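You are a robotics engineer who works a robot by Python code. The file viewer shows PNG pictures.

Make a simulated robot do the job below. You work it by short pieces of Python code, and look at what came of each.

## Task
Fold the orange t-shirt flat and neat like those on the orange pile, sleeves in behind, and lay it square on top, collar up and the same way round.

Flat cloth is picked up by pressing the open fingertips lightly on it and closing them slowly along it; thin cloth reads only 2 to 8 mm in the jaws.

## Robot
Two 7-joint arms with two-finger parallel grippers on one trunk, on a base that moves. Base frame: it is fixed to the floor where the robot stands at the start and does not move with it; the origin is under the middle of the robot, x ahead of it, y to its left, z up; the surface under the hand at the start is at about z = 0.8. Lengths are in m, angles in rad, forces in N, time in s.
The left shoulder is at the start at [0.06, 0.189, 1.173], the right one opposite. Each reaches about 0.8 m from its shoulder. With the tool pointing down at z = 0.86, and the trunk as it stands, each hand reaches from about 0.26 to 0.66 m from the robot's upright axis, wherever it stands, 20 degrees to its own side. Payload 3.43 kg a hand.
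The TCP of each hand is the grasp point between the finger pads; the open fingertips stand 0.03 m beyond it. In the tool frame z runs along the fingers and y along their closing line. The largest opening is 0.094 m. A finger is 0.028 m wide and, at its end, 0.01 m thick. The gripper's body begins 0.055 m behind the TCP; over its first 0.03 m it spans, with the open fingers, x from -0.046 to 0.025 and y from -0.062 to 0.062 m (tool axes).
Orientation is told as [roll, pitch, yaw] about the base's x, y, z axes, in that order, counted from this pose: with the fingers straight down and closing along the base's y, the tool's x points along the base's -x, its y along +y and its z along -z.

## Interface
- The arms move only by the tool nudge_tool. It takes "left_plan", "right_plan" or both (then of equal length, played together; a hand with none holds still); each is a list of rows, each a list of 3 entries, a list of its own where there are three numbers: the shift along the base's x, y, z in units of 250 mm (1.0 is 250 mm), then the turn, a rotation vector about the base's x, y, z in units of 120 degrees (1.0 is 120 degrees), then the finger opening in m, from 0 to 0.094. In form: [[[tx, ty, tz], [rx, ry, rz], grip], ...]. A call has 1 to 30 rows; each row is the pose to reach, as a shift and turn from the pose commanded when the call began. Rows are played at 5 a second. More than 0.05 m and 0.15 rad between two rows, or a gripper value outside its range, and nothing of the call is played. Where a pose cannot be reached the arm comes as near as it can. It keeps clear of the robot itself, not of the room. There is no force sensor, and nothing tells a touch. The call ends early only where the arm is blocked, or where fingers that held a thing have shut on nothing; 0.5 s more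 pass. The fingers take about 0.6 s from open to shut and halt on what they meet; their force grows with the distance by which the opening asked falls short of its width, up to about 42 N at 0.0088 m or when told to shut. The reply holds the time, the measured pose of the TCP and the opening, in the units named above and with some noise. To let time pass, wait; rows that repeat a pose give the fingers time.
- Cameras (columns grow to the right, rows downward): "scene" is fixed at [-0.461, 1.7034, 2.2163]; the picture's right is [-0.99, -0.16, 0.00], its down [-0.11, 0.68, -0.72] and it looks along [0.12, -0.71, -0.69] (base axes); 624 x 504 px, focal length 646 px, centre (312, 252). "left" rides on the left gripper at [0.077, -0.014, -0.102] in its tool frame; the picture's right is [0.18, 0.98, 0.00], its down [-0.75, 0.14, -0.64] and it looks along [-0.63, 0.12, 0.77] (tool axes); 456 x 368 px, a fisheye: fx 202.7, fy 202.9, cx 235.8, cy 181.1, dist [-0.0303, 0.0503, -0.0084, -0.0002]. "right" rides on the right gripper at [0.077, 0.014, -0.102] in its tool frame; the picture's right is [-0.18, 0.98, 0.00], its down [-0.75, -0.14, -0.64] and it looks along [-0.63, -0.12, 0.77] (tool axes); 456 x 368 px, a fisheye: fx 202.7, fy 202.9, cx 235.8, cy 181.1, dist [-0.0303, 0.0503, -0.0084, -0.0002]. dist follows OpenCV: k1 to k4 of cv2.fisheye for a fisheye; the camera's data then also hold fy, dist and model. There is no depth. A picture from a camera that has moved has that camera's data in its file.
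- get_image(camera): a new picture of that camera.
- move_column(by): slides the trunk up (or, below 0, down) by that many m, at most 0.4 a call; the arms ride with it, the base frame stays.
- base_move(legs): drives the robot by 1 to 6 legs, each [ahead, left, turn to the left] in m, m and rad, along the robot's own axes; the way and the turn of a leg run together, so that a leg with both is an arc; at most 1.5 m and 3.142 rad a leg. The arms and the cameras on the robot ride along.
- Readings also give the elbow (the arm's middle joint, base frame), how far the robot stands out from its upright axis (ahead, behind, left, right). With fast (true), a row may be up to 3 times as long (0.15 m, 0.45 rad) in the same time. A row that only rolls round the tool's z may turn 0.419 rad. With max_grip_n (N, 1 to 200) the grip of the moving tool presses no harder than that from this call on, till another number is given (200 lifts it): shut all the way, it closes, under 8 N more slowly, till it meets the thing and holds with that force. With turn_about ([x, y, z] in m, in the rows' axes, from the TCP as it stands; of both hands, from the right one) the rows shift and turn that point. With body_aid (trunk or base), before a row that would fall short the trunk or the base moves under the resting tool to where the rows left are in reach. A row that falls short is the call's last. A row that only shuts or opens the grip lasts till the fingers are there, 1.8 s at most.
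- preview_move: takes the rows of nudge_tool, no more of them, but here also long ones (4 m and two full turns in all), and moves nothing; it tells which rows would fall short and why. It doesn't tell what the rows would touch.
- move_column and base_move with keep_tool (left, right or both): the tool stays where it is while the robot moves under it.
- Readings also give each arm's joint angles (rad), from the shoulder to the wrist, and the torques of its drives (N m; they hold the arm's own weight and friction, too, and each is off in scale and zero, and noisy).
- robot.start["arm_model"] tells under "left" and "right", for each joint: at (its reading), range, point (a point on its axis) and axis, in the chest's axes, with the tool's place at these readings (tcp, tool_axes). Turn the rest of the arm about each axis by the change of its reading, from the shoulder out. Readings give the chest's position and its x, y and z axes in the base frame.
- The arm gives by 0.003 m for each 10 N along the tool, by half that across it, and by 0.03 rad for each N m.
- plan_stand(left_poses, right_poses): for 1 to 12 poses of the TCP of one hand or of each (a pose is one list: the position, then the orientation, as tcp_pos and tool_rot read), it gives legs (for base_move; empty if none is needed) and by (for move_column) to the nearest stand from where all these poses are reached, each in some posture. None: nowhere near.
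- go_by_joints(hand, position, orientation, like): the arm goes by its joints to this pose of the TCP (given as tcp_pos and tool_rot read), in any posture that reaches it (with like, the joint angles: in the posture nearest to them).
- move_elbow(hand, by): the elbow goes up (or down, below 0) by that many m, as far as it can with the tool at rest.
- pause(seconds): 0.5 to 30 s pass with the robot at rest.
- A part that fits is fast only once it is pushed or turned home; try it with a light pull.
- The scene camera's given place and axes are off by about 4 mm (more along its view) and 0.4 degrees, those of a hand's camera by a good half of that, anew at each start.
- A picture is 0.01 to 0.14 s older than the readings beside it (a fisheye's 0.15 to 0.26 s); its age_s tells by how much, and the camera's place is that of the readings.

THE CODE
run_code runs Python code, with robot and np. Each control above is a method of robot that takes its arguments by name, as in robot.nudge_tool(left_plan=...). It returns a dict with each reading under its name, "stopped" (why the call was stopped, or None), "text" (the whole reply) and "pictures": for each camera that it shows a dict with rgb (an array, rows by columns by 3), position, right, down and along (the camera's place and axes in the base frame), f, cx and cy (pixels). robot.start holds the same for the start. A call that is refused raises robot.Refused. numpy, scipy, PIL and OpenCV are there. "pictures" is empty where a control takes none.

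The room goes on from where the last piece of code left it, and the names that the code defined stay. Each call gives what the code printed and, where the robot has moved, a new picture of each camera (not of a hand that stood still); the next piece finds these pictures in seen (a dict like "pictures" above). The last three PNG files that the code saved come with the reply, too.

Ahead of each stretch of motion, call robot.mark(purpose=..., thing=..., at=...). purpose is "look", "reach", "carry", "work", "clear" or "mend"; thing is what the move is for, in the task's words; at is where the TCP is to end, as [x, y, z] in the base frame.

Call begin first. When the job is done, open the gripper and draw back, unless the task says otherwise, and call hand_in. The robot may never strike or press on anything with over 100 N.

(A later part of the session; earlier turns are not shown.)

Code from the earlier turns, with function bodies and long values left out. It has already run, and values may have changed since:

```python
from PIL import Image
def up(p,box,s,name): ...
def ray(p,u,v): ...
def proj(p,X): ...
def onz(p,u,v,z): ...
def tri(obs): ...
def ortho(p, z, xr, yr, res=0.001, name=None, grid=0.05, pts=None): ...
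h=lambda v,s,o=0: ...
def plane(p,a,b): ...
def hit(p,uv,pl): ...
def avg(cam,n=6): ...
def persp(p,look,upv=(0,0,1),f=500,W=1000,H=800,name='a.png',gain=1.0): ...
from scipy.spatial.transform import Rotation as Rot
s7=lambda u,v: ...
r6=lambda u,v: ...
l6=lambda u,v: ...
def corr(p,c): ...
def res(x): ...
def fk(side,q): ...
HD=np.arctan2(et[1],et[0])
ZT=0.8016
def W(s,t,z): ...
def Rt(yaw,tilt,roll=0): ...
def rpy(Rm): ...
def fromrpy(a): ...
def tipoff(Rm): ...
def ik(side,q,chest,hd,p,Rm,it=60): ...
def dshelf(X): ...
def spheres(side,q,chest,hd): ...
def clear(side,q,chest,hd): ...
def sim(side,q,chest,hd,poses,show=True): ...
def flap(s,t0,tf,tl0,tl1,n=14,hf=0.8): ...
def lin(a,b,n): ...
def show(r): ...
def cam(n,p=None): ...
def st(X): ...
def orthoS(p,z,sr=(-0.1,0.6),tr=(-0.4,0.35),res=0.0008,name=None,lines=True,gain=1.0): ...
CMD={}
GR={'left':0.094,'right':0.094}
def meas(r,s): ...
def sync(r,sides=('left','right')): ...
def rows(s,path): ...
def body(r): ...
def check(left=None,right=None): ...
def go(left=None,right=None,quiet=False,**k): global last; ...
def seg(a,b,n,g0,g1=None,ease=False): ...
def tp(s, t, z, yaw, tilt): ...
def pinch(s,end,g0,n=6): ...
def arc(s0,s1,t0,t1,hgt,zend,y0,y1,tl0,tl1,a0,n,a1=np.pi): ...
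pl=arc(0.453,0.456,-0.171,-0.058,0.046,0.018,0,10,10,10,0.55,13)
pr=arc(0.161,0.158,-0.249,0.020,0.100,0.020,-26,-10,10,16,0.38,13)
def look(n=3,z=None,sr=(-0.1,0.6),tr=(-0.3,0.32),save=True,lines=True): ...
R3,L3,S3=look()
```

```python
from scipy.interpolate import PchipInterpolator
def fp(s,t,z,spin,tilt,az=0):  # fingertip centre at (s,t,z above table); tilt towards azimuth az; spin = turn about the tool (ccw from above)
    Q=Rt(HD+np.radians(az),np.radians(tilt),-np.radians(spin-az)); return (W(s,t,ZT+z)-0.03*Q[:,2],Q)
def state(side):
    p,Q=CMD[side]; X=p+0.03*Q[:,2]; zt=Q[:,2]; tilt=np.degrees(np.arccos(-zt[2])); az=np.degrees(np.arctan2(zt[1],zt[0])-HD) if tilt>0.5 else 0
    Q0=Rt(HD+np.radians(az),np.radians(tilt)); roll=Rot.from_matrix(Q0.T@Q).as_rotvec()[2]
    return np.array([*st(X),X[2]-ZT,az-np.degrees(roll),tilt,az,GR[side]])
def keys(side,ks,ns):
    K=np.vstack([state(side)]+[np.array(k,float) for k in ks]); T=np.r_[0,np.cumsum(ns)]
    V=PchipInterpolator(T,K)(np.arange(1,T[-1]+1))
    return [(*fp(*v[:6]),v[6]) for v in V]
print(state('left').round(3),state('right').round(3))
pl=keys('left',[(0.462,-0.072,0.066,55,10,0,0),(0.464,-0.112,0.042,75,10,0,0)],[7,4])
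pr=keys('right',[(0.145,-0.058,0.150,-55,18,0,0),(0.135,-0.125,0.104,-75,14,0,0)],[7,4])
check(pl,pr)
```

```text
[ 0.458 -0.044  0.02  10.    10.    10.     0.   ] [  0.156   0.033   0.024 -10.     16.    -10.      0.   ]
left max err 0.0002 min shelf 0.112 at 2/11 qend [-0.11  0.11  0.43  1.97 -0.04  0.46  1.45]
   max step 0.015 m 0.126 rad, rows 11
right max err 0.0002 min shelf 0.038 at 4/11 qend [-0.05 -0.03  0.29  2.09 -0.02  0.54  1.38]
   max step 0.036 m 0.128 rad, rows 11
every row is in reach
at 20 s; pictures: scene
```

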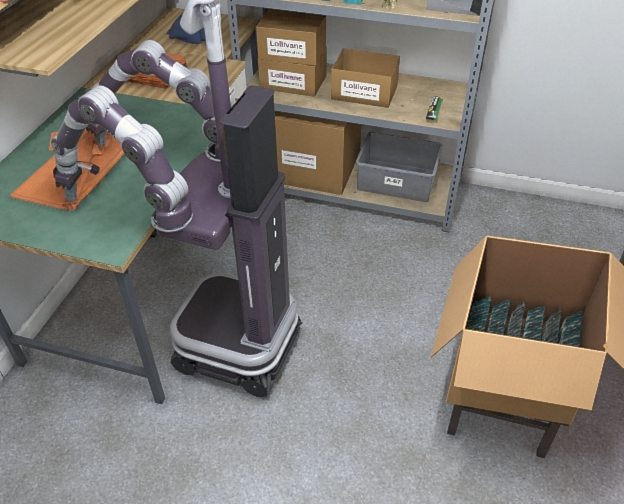

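```python
robot.mark(purpose='mend',thing='orange t-shirt, near fold lies too far in',at=pr[-1][0].round(3).tolist())
r=go(pl,pr)
R4,L4,S4=look(save=False)
up(R4,(0,0,456,260),3,'a.png'); up(L4,(0,0,456,260),3,'b.png'); orthoS(S4,ZT+0.004,name='c.png')
```

```text
left err mm [-2.1  0.2  1.7] rot [-0.002 -0.004 -0.004] open 0.0045 q [-0.106, 0.093, 0.44, 1.972, -0.04, 0.459, 1.447] tq [0.9, -7.68, -7.89, -3.85, -0.14, -0.02, 0.03]
right err mm [-1.4  0.1  0.3] rot [ 0.004 -0.    -0.001] open 0.0045 q [-0.049, -0.044, 0.305, 2.086, -0.016, 0.548, 1.37] tq [0.15, -7.15, -8.2, -4.61, -0.22, -0.18, 0.16]
stopped None t 22.2 chest [0.147  0.0859 0.9963] shelf [0.154, 0.123]
at 23 s; pictures: scene, right, left, a.png, b.png, c.png
```

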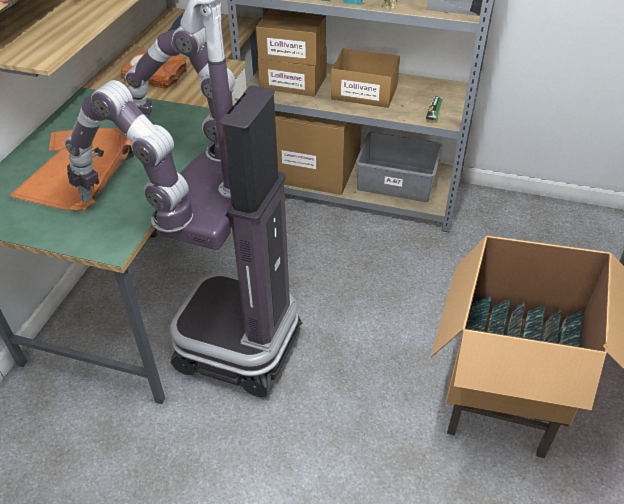

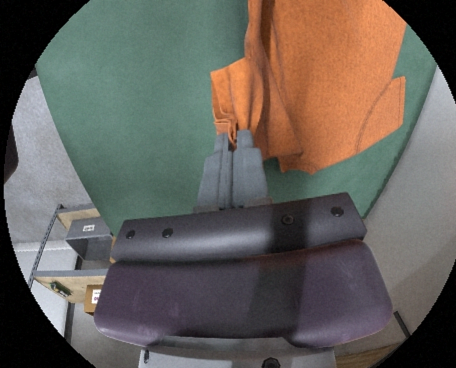

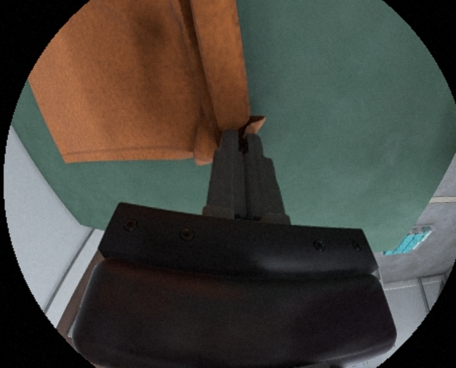

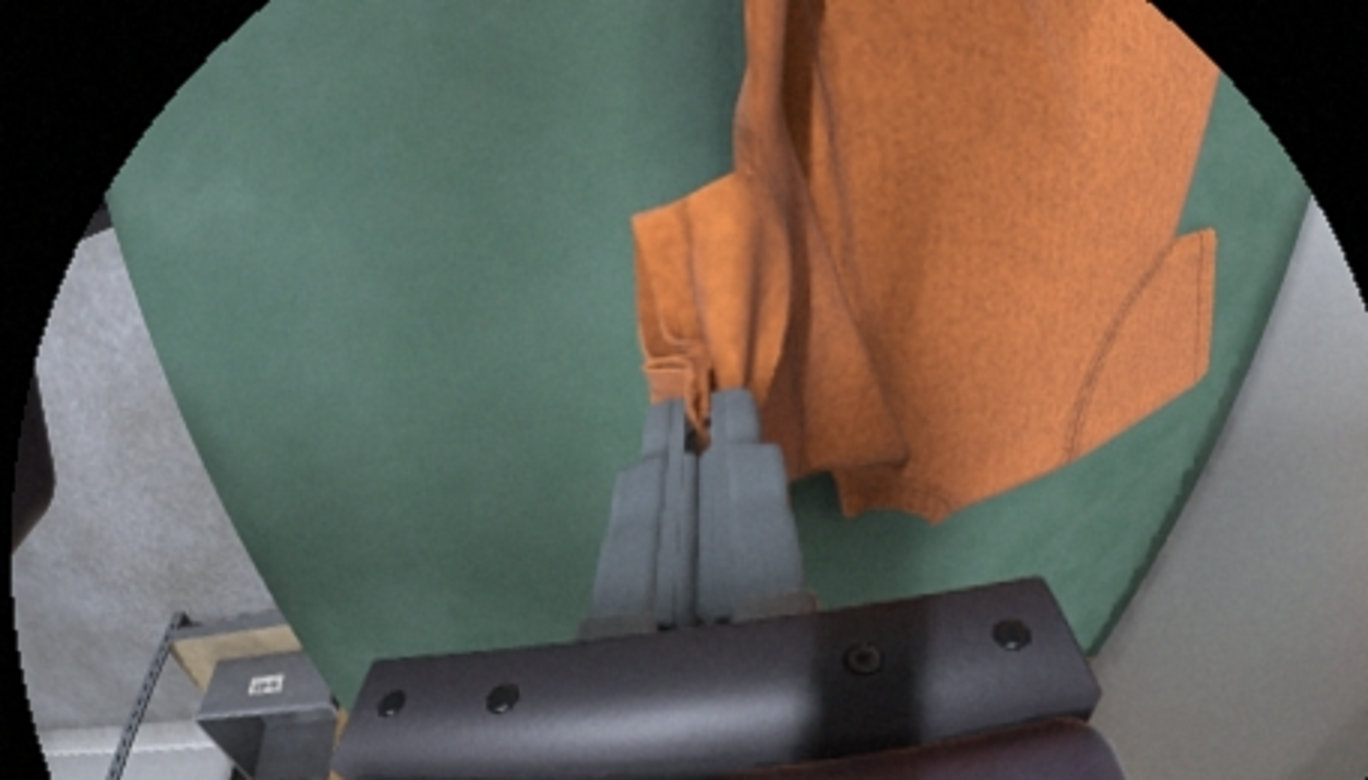

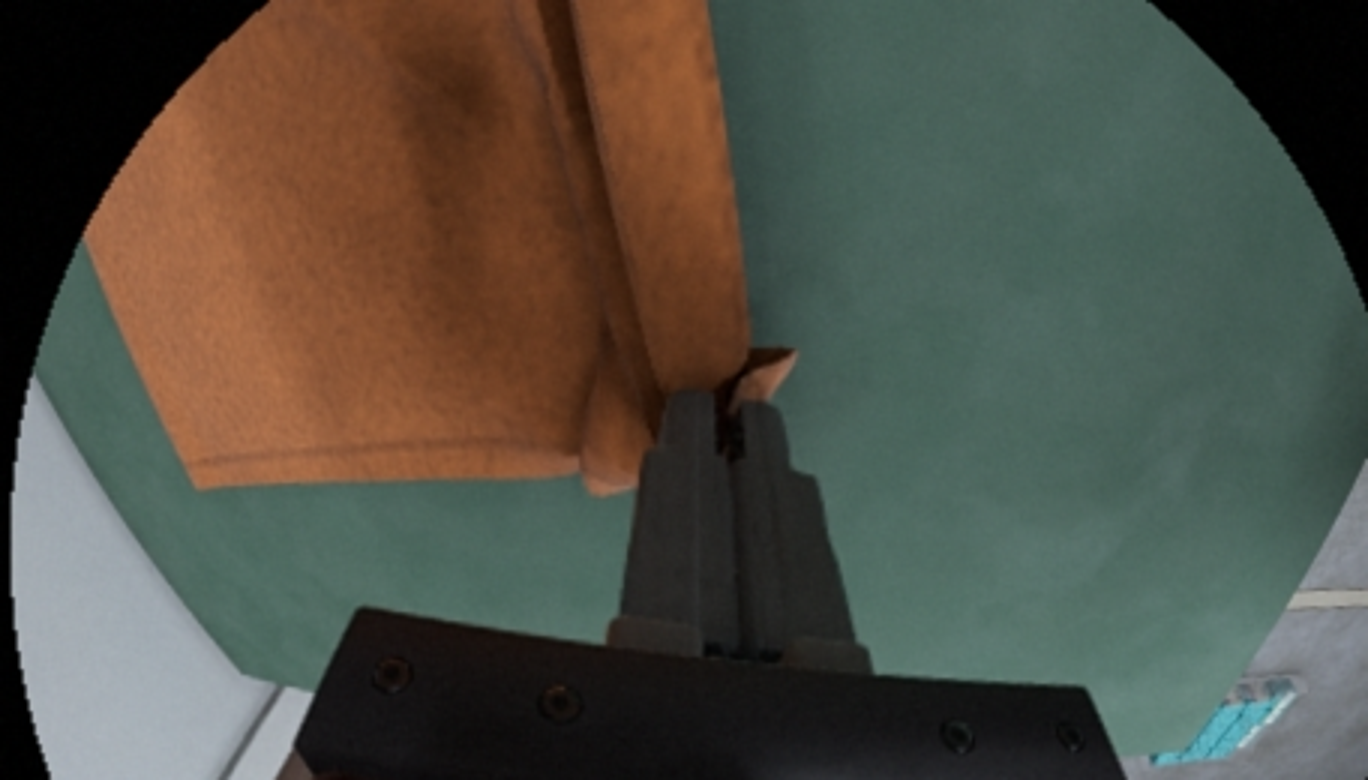

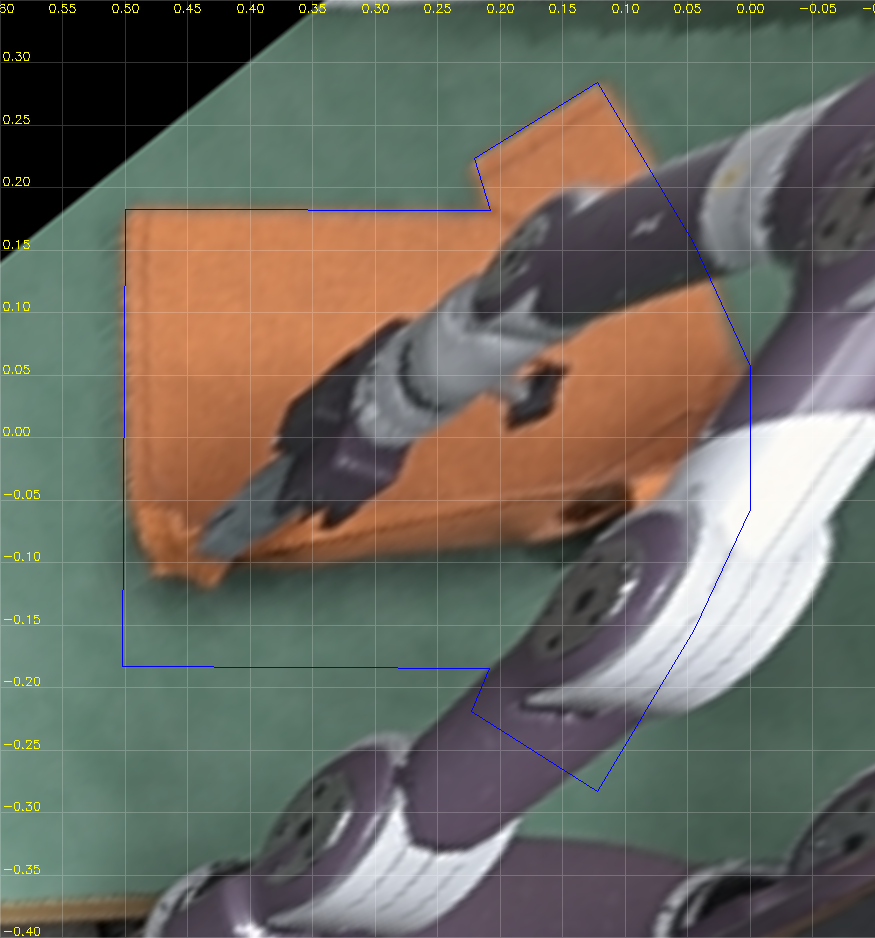

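```python
orthoS(R4,ZT+0.006,(-0.08,0.4),(-0.22,0.2),0.0005,name='a.png',gain=1.1); orthoS(L4,ZT+0.006,(0.2,0.6),(-0.22,0.2),0.0005,name='b.png',gain=1.4); up(S4,(40,130,160,220),10,'c.png')
print(st(R4['position']),R4['position'][2]-ZT,st(L4['position']),L4['position'][2]-ZT)
```

```text
[ 0.21286762 -0.16713618] 0.23532565218135637 [ 0.38708487 -0.14197212] 0.1689765291194687
at 23 s; pictures: a.png, b.png, c.png
```

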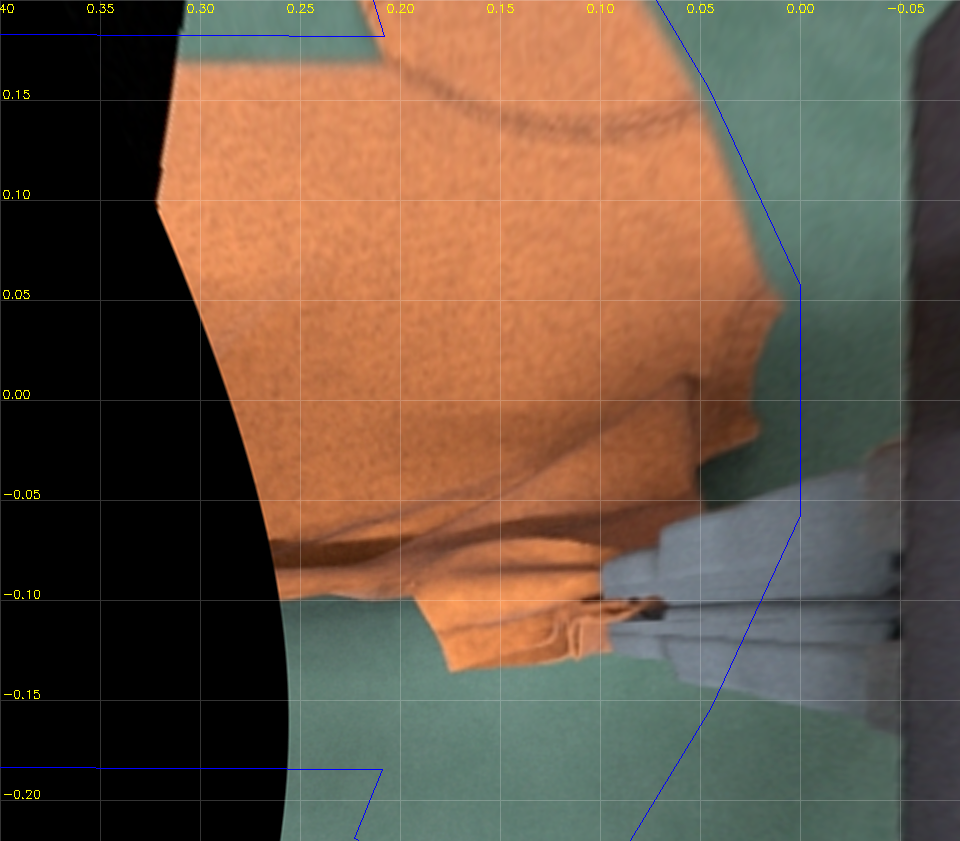

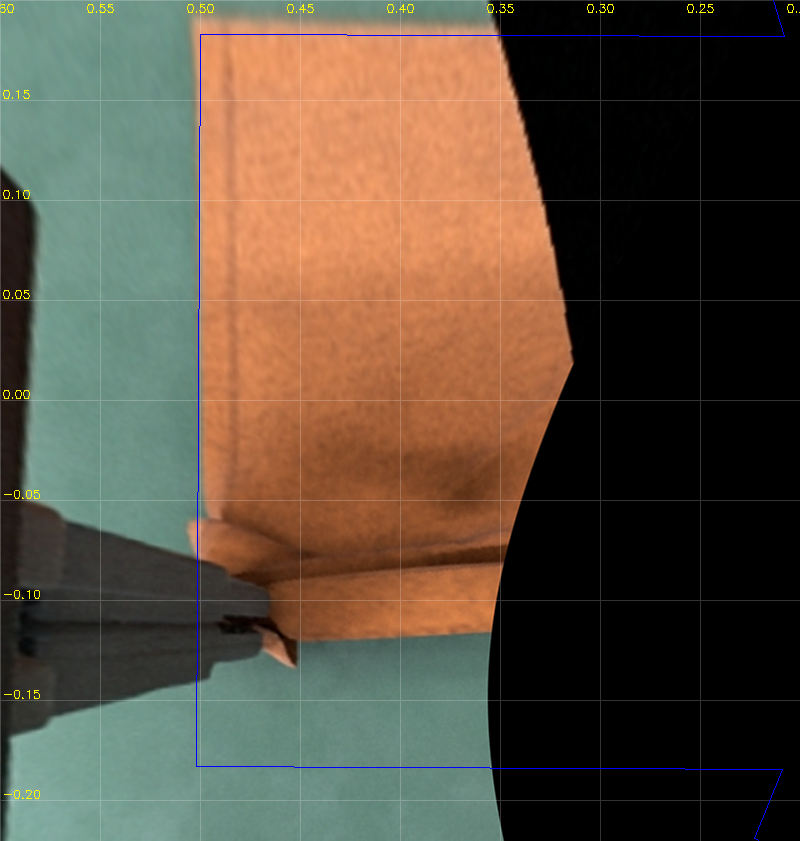

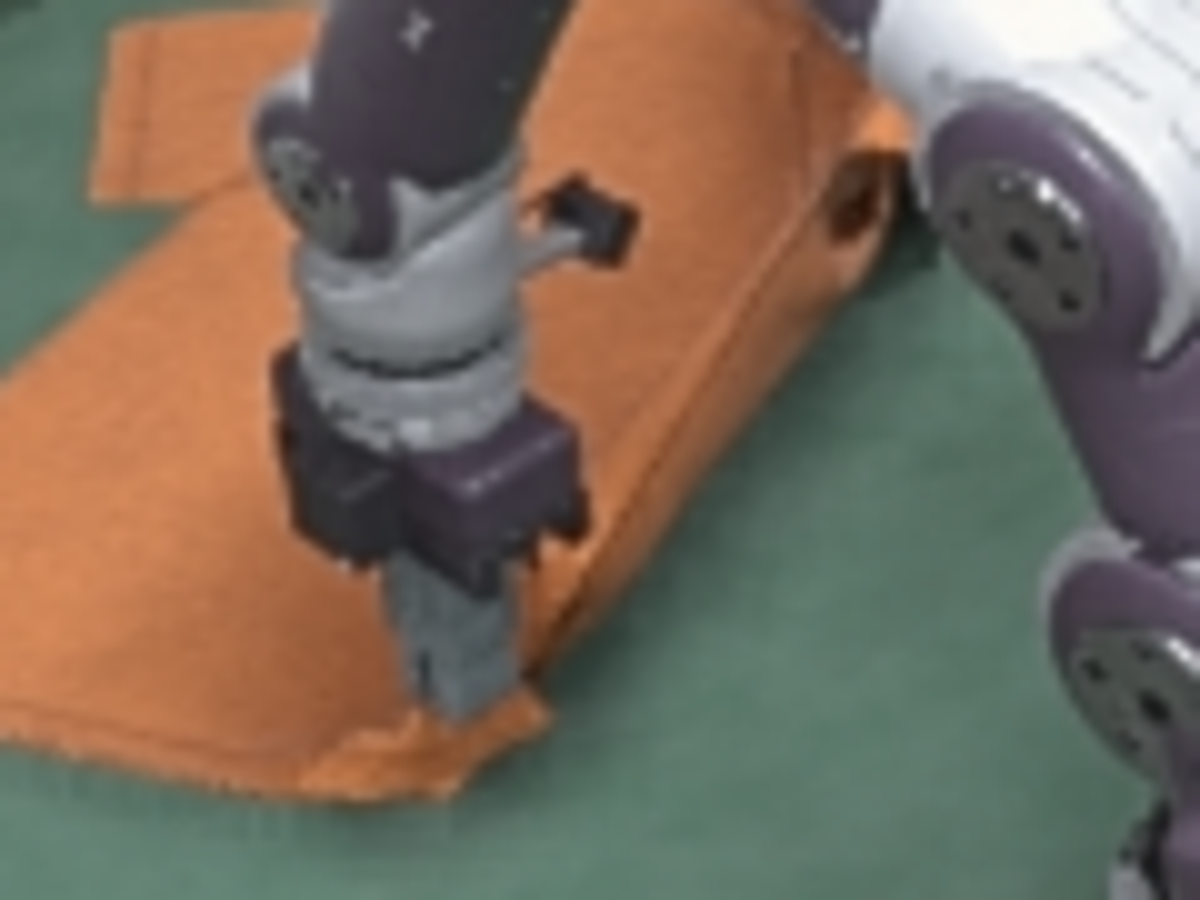

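```python
pl=keys('left',[(0.462,-0.150,0.022,75,8,0,0)],[6])
pr=keys('right',[(0.136,-0.230,0.036,-75,6,0,0)],[6])
robot.mark(purpose='mend',thing='orange t-shirt, pull the pleat out of the near side',at=pr[-1][0].round(3).tolist())
r=go(pl,pr)
R4,L4,S4=look(save=False)
orthoS(R4,ZT+0.006,(-0.08,0.4),(-0.3,0.2),0.0006,name='a.png',gain=1.1); orthoS(L4,ZT+0.006,(0.2,0.6),(-0.25,0.2),0.0006,name='b.png',gain=1.4); orthoS(S4,ZT+0.004,name='c.png');
```

```text
left err mm [-1.  -0.8  1.4] rot [-0.001  0.001 -0.001] open 0.0045 q [-0.127, 0.047, 0.49, 2.07, -0.042, 0.396, 1.475] tq [0.82, -7.04, -7.56, -3.34, -0.06, 0.0, 0.01]
right err mm [-1.1  0.1  0.5] rot [-0.001 -0.004  0.003] open 0.0045 q [-0.073, -0.152, 0.447, 2.361, -0.021, 0.377, 1.396] tq [0.63, -5.41, -6.51, -2.49, -0.01, 0.21, 0.1]
stopped None t 24.2 chest [0.1471 0.0859 0.9963] shelf [0.176, 0.218]
at 24 s; pictures: scene, right, left, a.png, b.png, c.png
```

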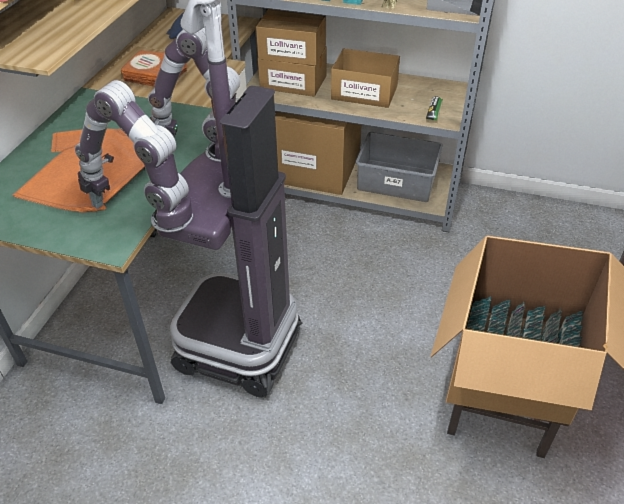

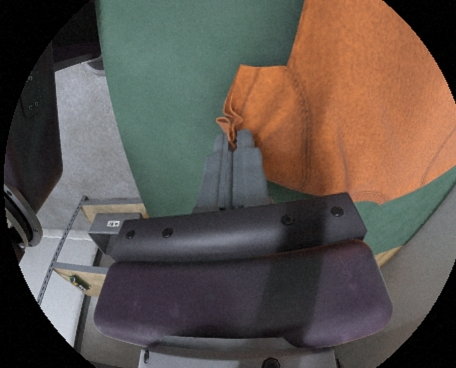

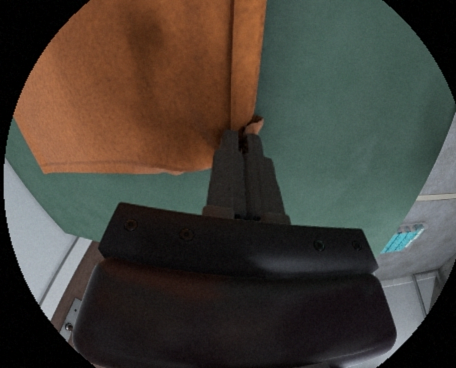

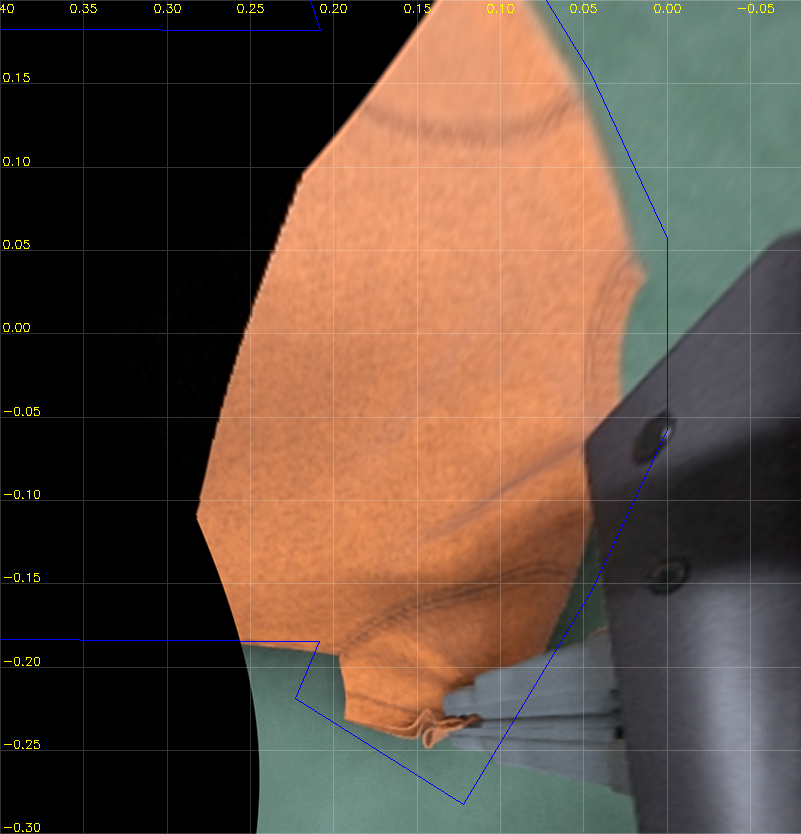

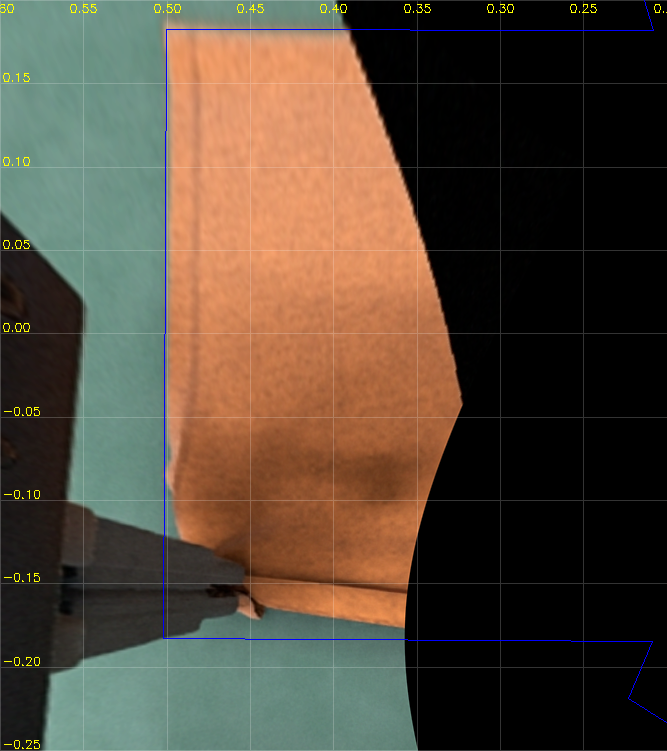

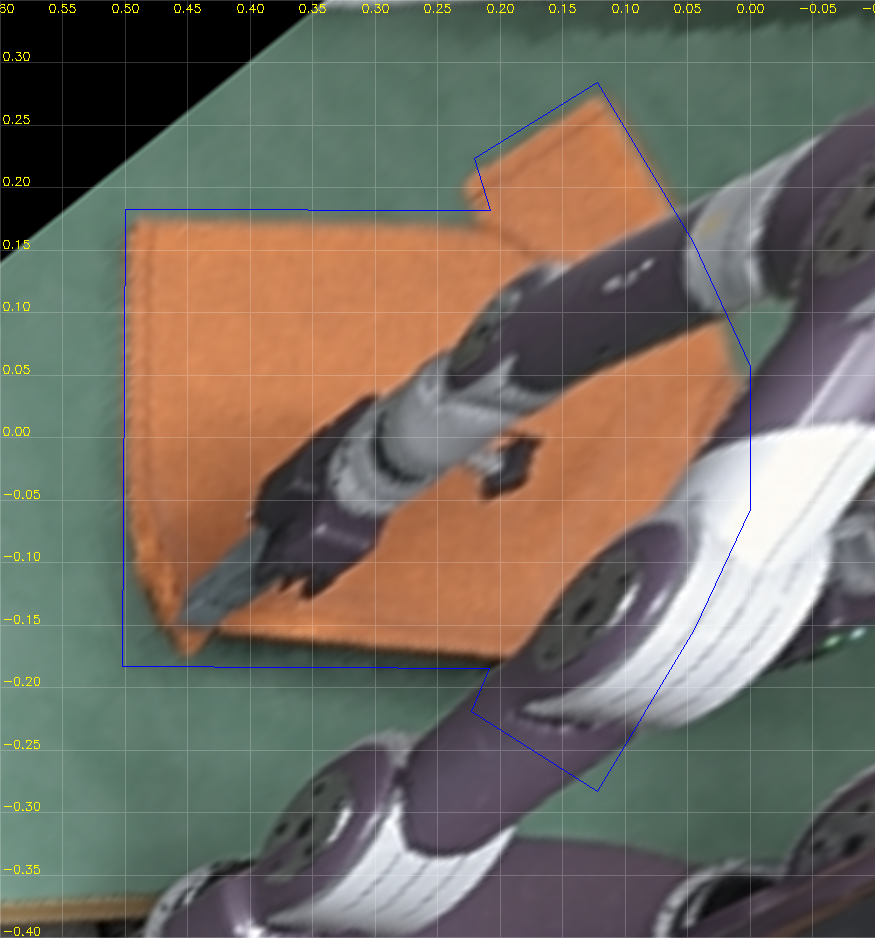

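```python
pl=keys('left',[(0.459,-0.128,0.032,80,9,0,0),(0.457,-0.106,0.038,85,10,0,0),(0.456,-0.090,0.027,88,10,0,0),(0.456,-0.076,0.014,90,10,0,0)],[3,3,3,3])
pr=keys('right',[(0.132,-0.170,0.070,-80,8,0,0),(0.128,-0.112,0.098,-85,10,0,0),(0.126,-0.060,0.058,-88,10,0,0),(0.126,-0.018,0.018,-90,10,0,0)],[3,3,3,3])
robot.mark(purpose='work',thing='orange t-shirt, fold the near side in',at=pr[-1][0].round(3).tolist())
r=go(pl,pr)
R4,L4,S4=look(save=False)
orthoS(R4,ZT+0.008,(-0.08,0.4),(-0.2,0.25),0.0006,name='a.png',gain=1.1); orthoS(L4,ZT+0.008,(0.2,0.6),(-0.2,0.25),0.0006,name='b.png',gain=1.4); orthoS(S4,ZT+0.006,name='c.png');
```

```text
left err mm [-1.4  0.   2. ] rot [ 0.001  0.003 -0.001] open 0.0045 q [-0.119, 0.244, 0.449, 1.831, -0.045, 0.447, 1.73] tq [0.55, -9.89, -7.61, -3.0, -0.14, -0.2, 0.04]
right err mm [-1.  -0.1  0.5] rot [-0.001  0.006  0.004] open 0.0045 q [-0.014, 0.442, 0.316, 1.655, -0.005, 0.559, 1.585] tq [0.76, -13.47, -9.43, -4.14, -0.15, -0.34, 0.09]
stopped None t 27.2 chest [0.1481 0.086  0.9961] shelf [0.137, 0.085]
at 27 s; pictures: scene, right, left, a.png, b.png, c.png
```

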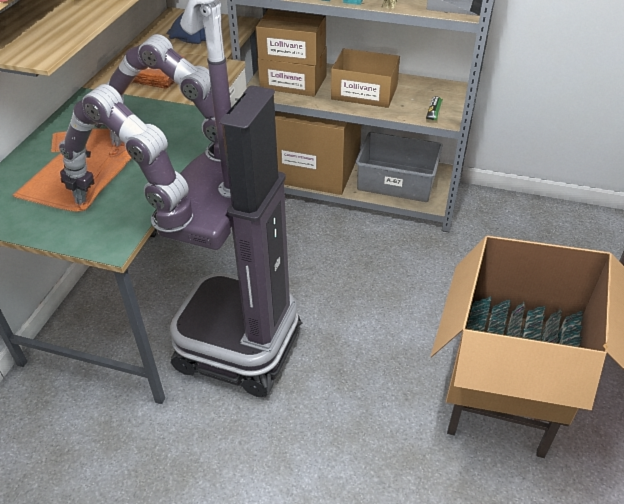

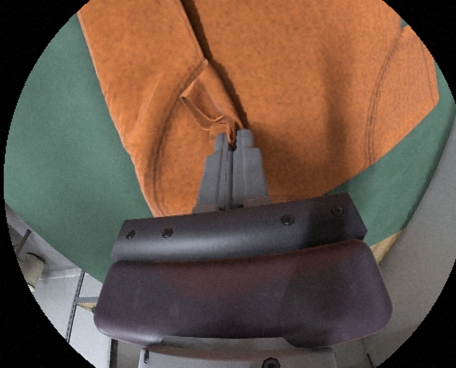

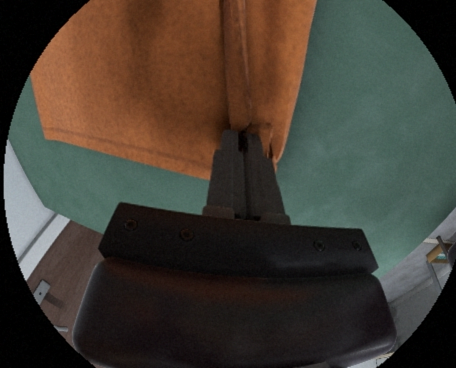

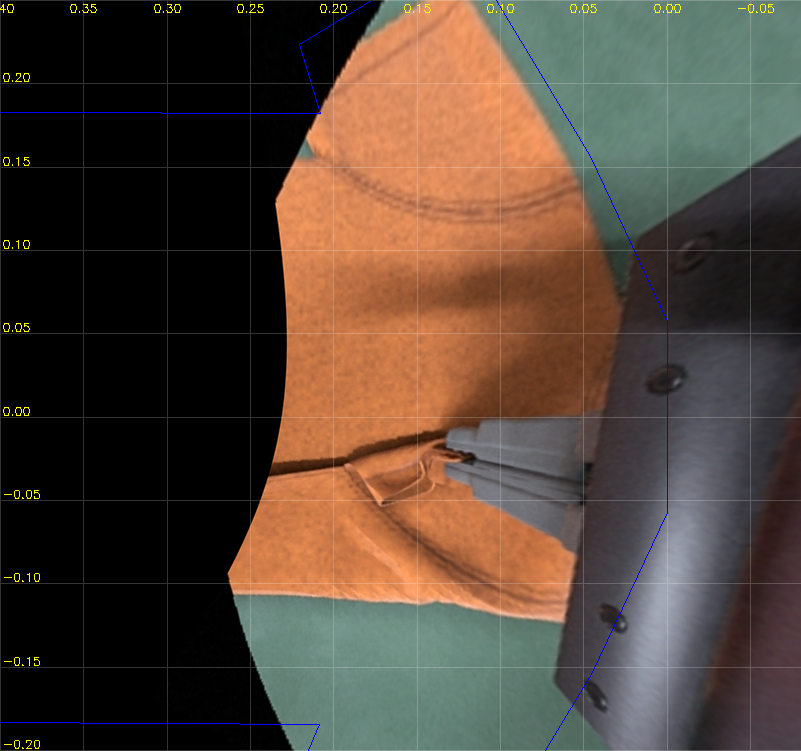

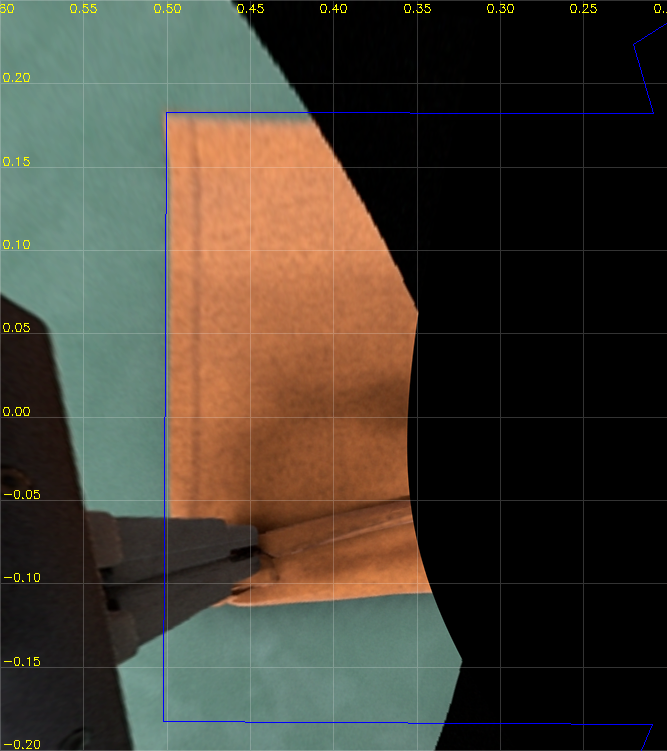

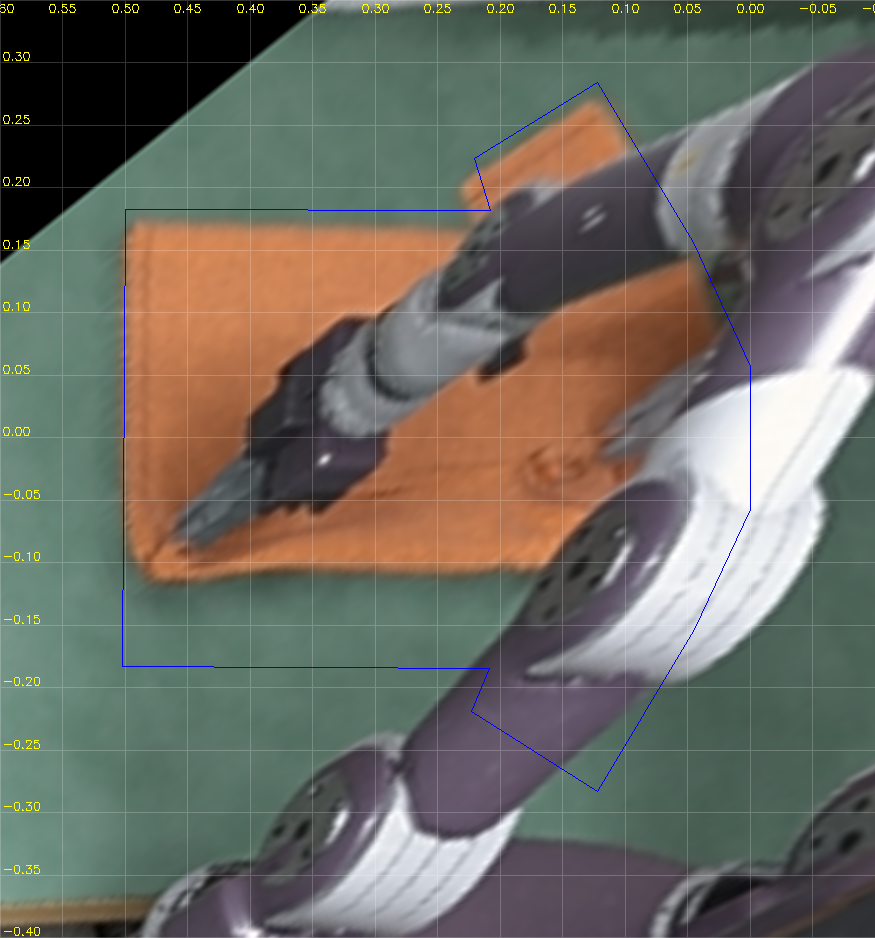

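```python
pl=keys('left',[(0.458,-0.064,0.011,90,8,0,0)],[2]); pr=keys('right',[(0.129,-0.008,0.009,-90,8,0,0)],[2])
r=go(pl,pr,quiet=True)
robot.mark(purpose='clear',thing='orange t-shirt, near side',at=W(0.14,0.11,0.88).round(3).tolist())
pl=keys('left',[(0.459,-0.050,0.014,90,8,0,0.03),(0.463,-0.002,0.014,90,8,0,0.03),(0.465,0.05,0.05,70,18,0,0.03)],[3,5,3])
pr=keys('right',[(0.131,0.006,0.011,-90,8,0,0.03),(0.138,0.075,0.010,-90,12,0,0.03),(0.142,0.11,0.045,-70,24,0,0.03)],[3,5,3])
check(pl,pr)
```

```text
left max err 0.0002 min shelf 0.097 at 10/11 qend [-0.07  0.5   0.31  1.45 -0.04  0.57  1.33]
   max step 0.024 m 0.181 rad, rows 11
right max err 0.0001 min shelf 0.056 at 10/11 qend [-0.05  0.68  0.21  1.32 -0.04  0.52  1.29]
   max step 0.018 m 0.185 rad, rows 11
every row is in reach
at 28 s; pictures: scene, right, left
```

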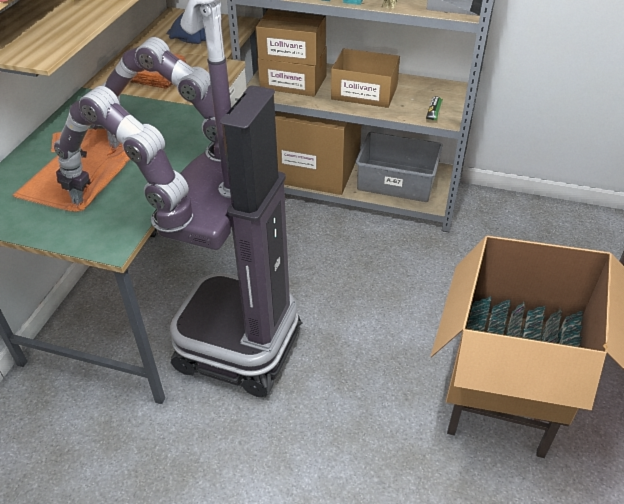

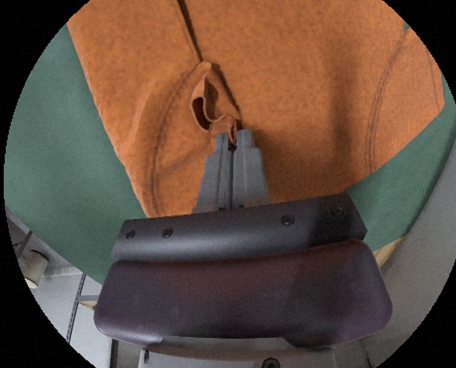

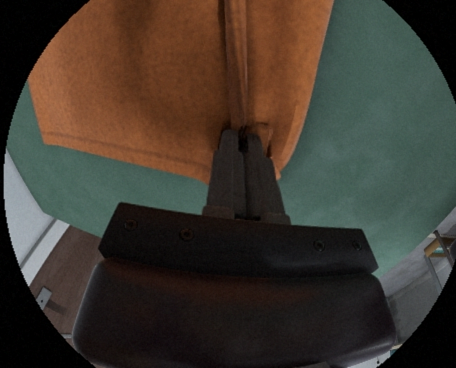

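```python
setg=lambda pa,g:[(p,Q,g) for p,Q,_ in pa]
pl=setg(keys('left',[(0.459,-0.052,0.014,90,8,0,0.03),(0.463,-0.004,0.014,90,8,0,0.03)],[4,5]),0.03)
pr=setg(keys('right',[(0.131,0.004,0.011,-90,8,0,0.03),(0.138,0.070,0.011,-90,12,0,0.03)],[4,5]),0.03)
r=go(pl,pr)
R4,L4,S4=look(save=False)
up(R4,(60,0,400,230),4,'a.png'); up(L4,(60,0,400,230),4,'b.png'); orthoS(S4,ZT+0.006,name='c.png');
```

```text
left err mm [-1.2 -0.   0.8] rot [ 0.003  0.003 -0.003] open 0.0305 q [-0.082, 0.487, 0.344, 1.531, -0.021, 0.644, 1.665] tq [-0.25, -12.95, -9.08, -3.88, -0.05, -0.21, 0.1]
right err mm [-1.2 -0.3  0.4] rot [-0.002  0.002 -0.003] open 0.0295 q [-0.037, 0.719, 0.208, 1.307, -0.016, 0.698, 1.621] tq [0.06, -16.62, -10.46, -4.6, 0.13, -0.25, 0.1]
stopped None t 30.4 chest [0.149  0.0858 0.9959] shelf [0.107, 0.061]
at 30 s; pictures: scene, right, left, a.png, b.png, c.png
```

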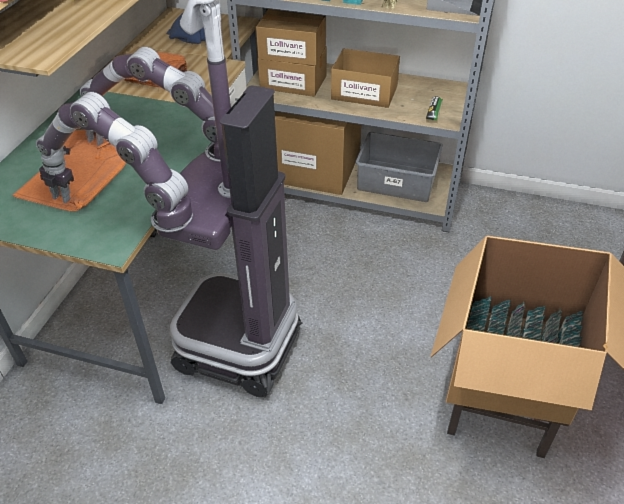

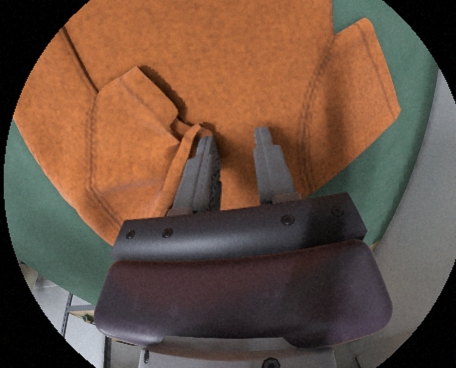

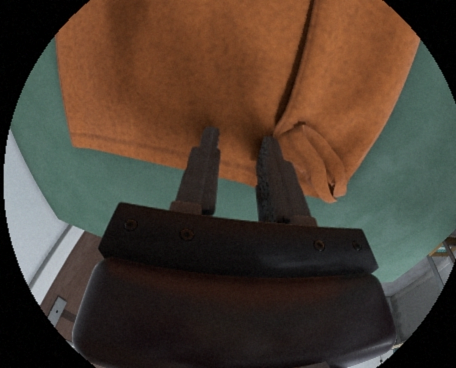

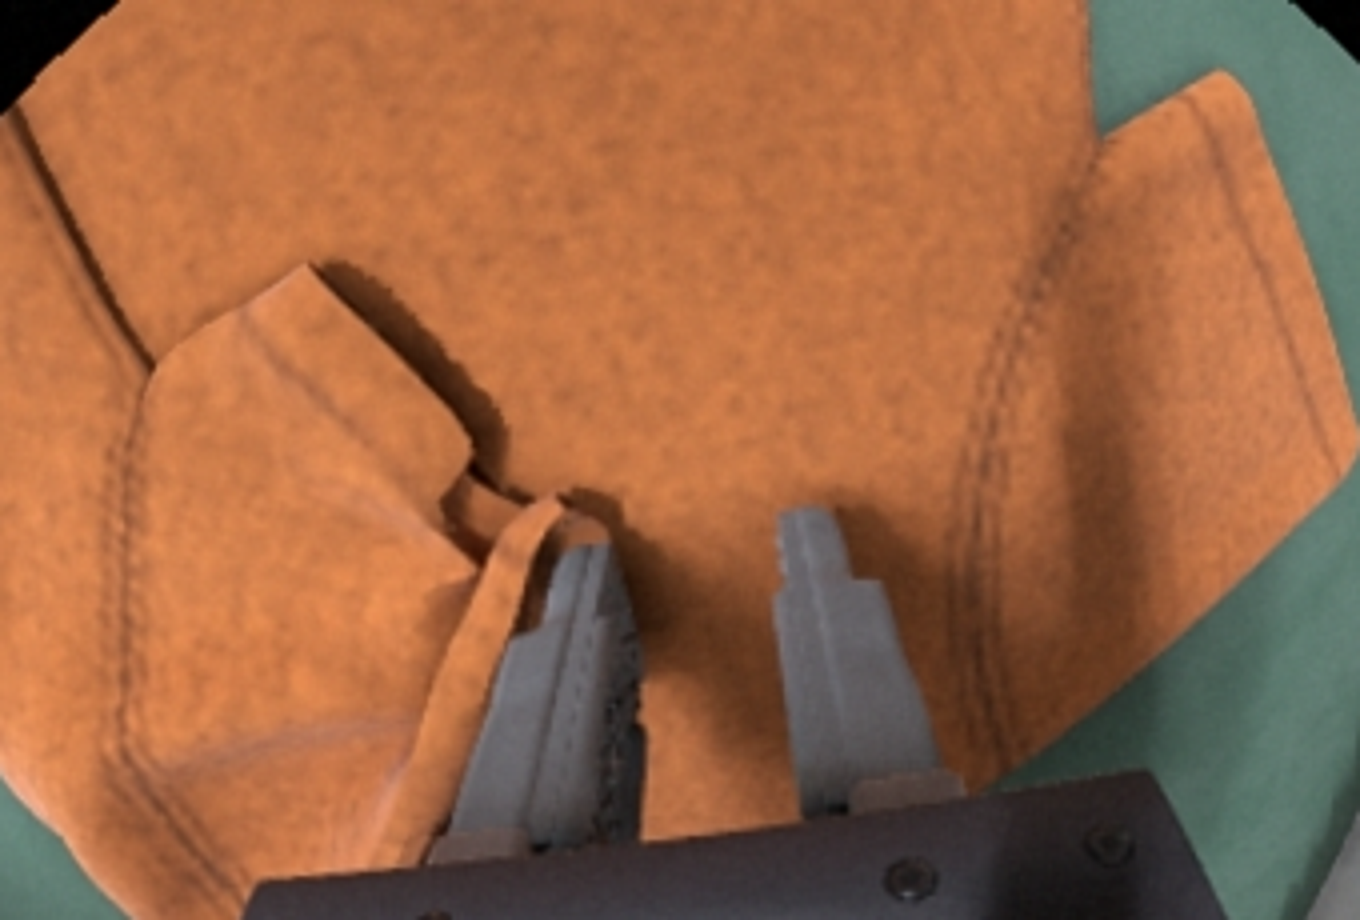

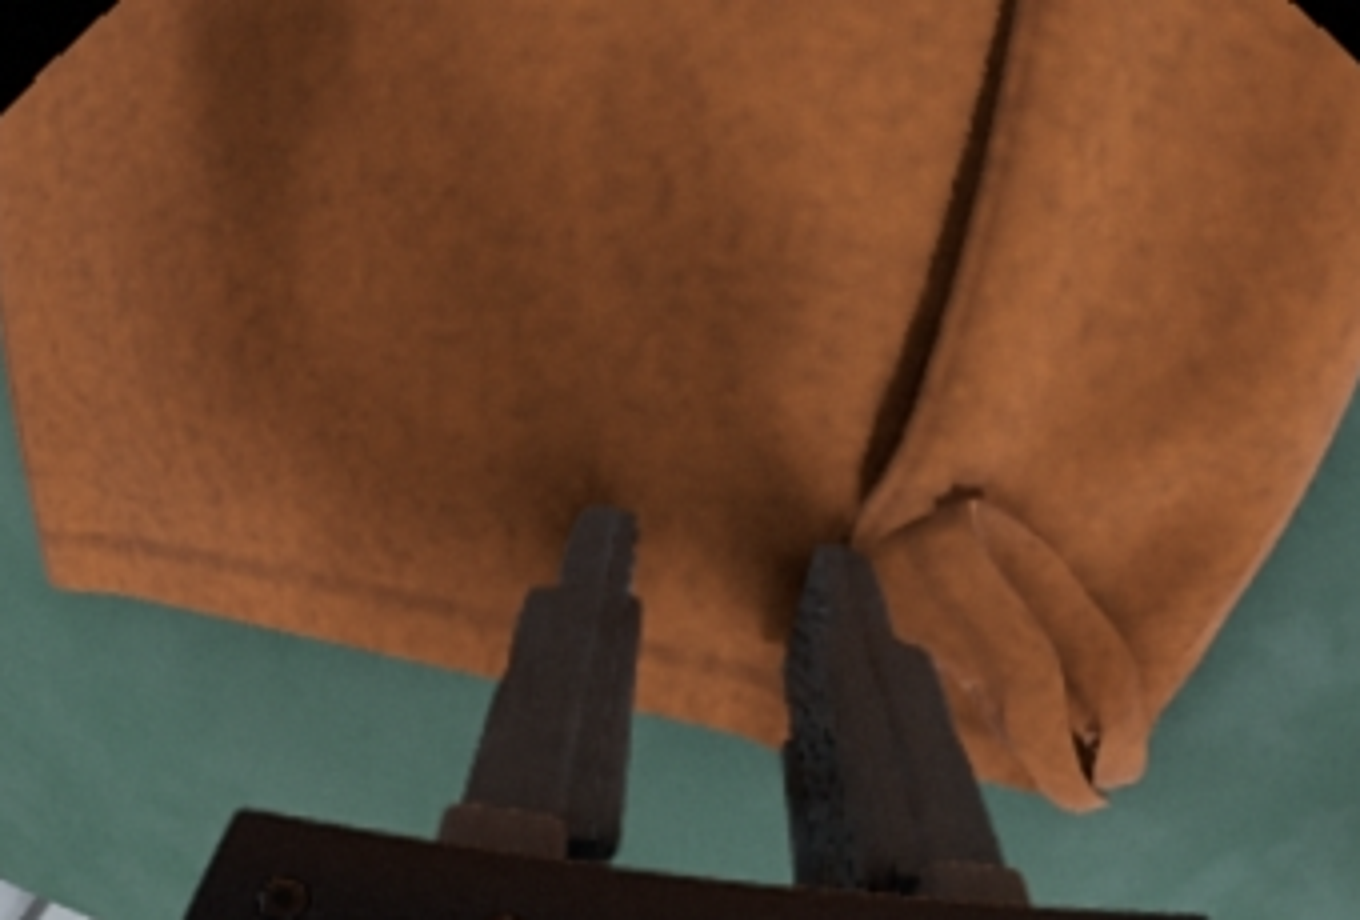

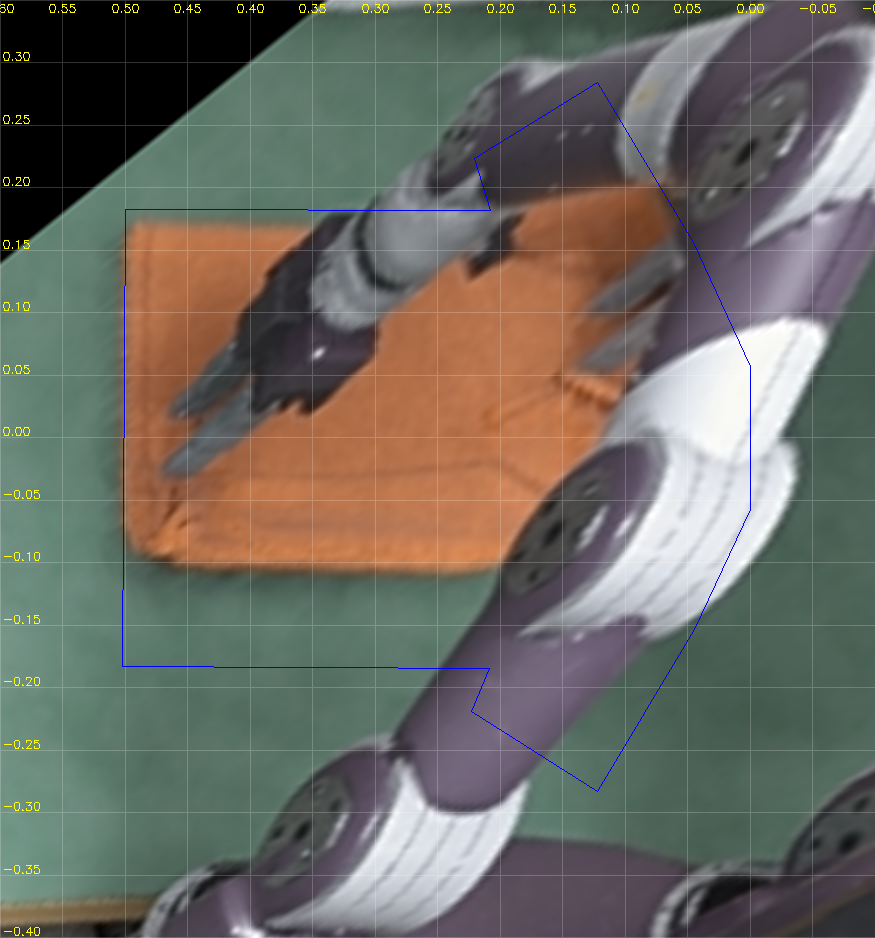

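```python
L5=cam('left',avg('left',10))
im=Image.fromarray(np.clip(L5['rgb']*1.7,0,255).astype(np.uint8)).crop((250,90,380,215)).resize((1040,1000),Image.BICUBIC); im.save('a.png')
orthoS(L5,ZT+0.008,(0.36,0.54),(-0.13,0.03),0.0002,name='b.png',gain=1.7); up(S4,(50,170,110,220),16,'c.png')
```

```text
at 30 s; pictures: a.png, b.png, c.png
```

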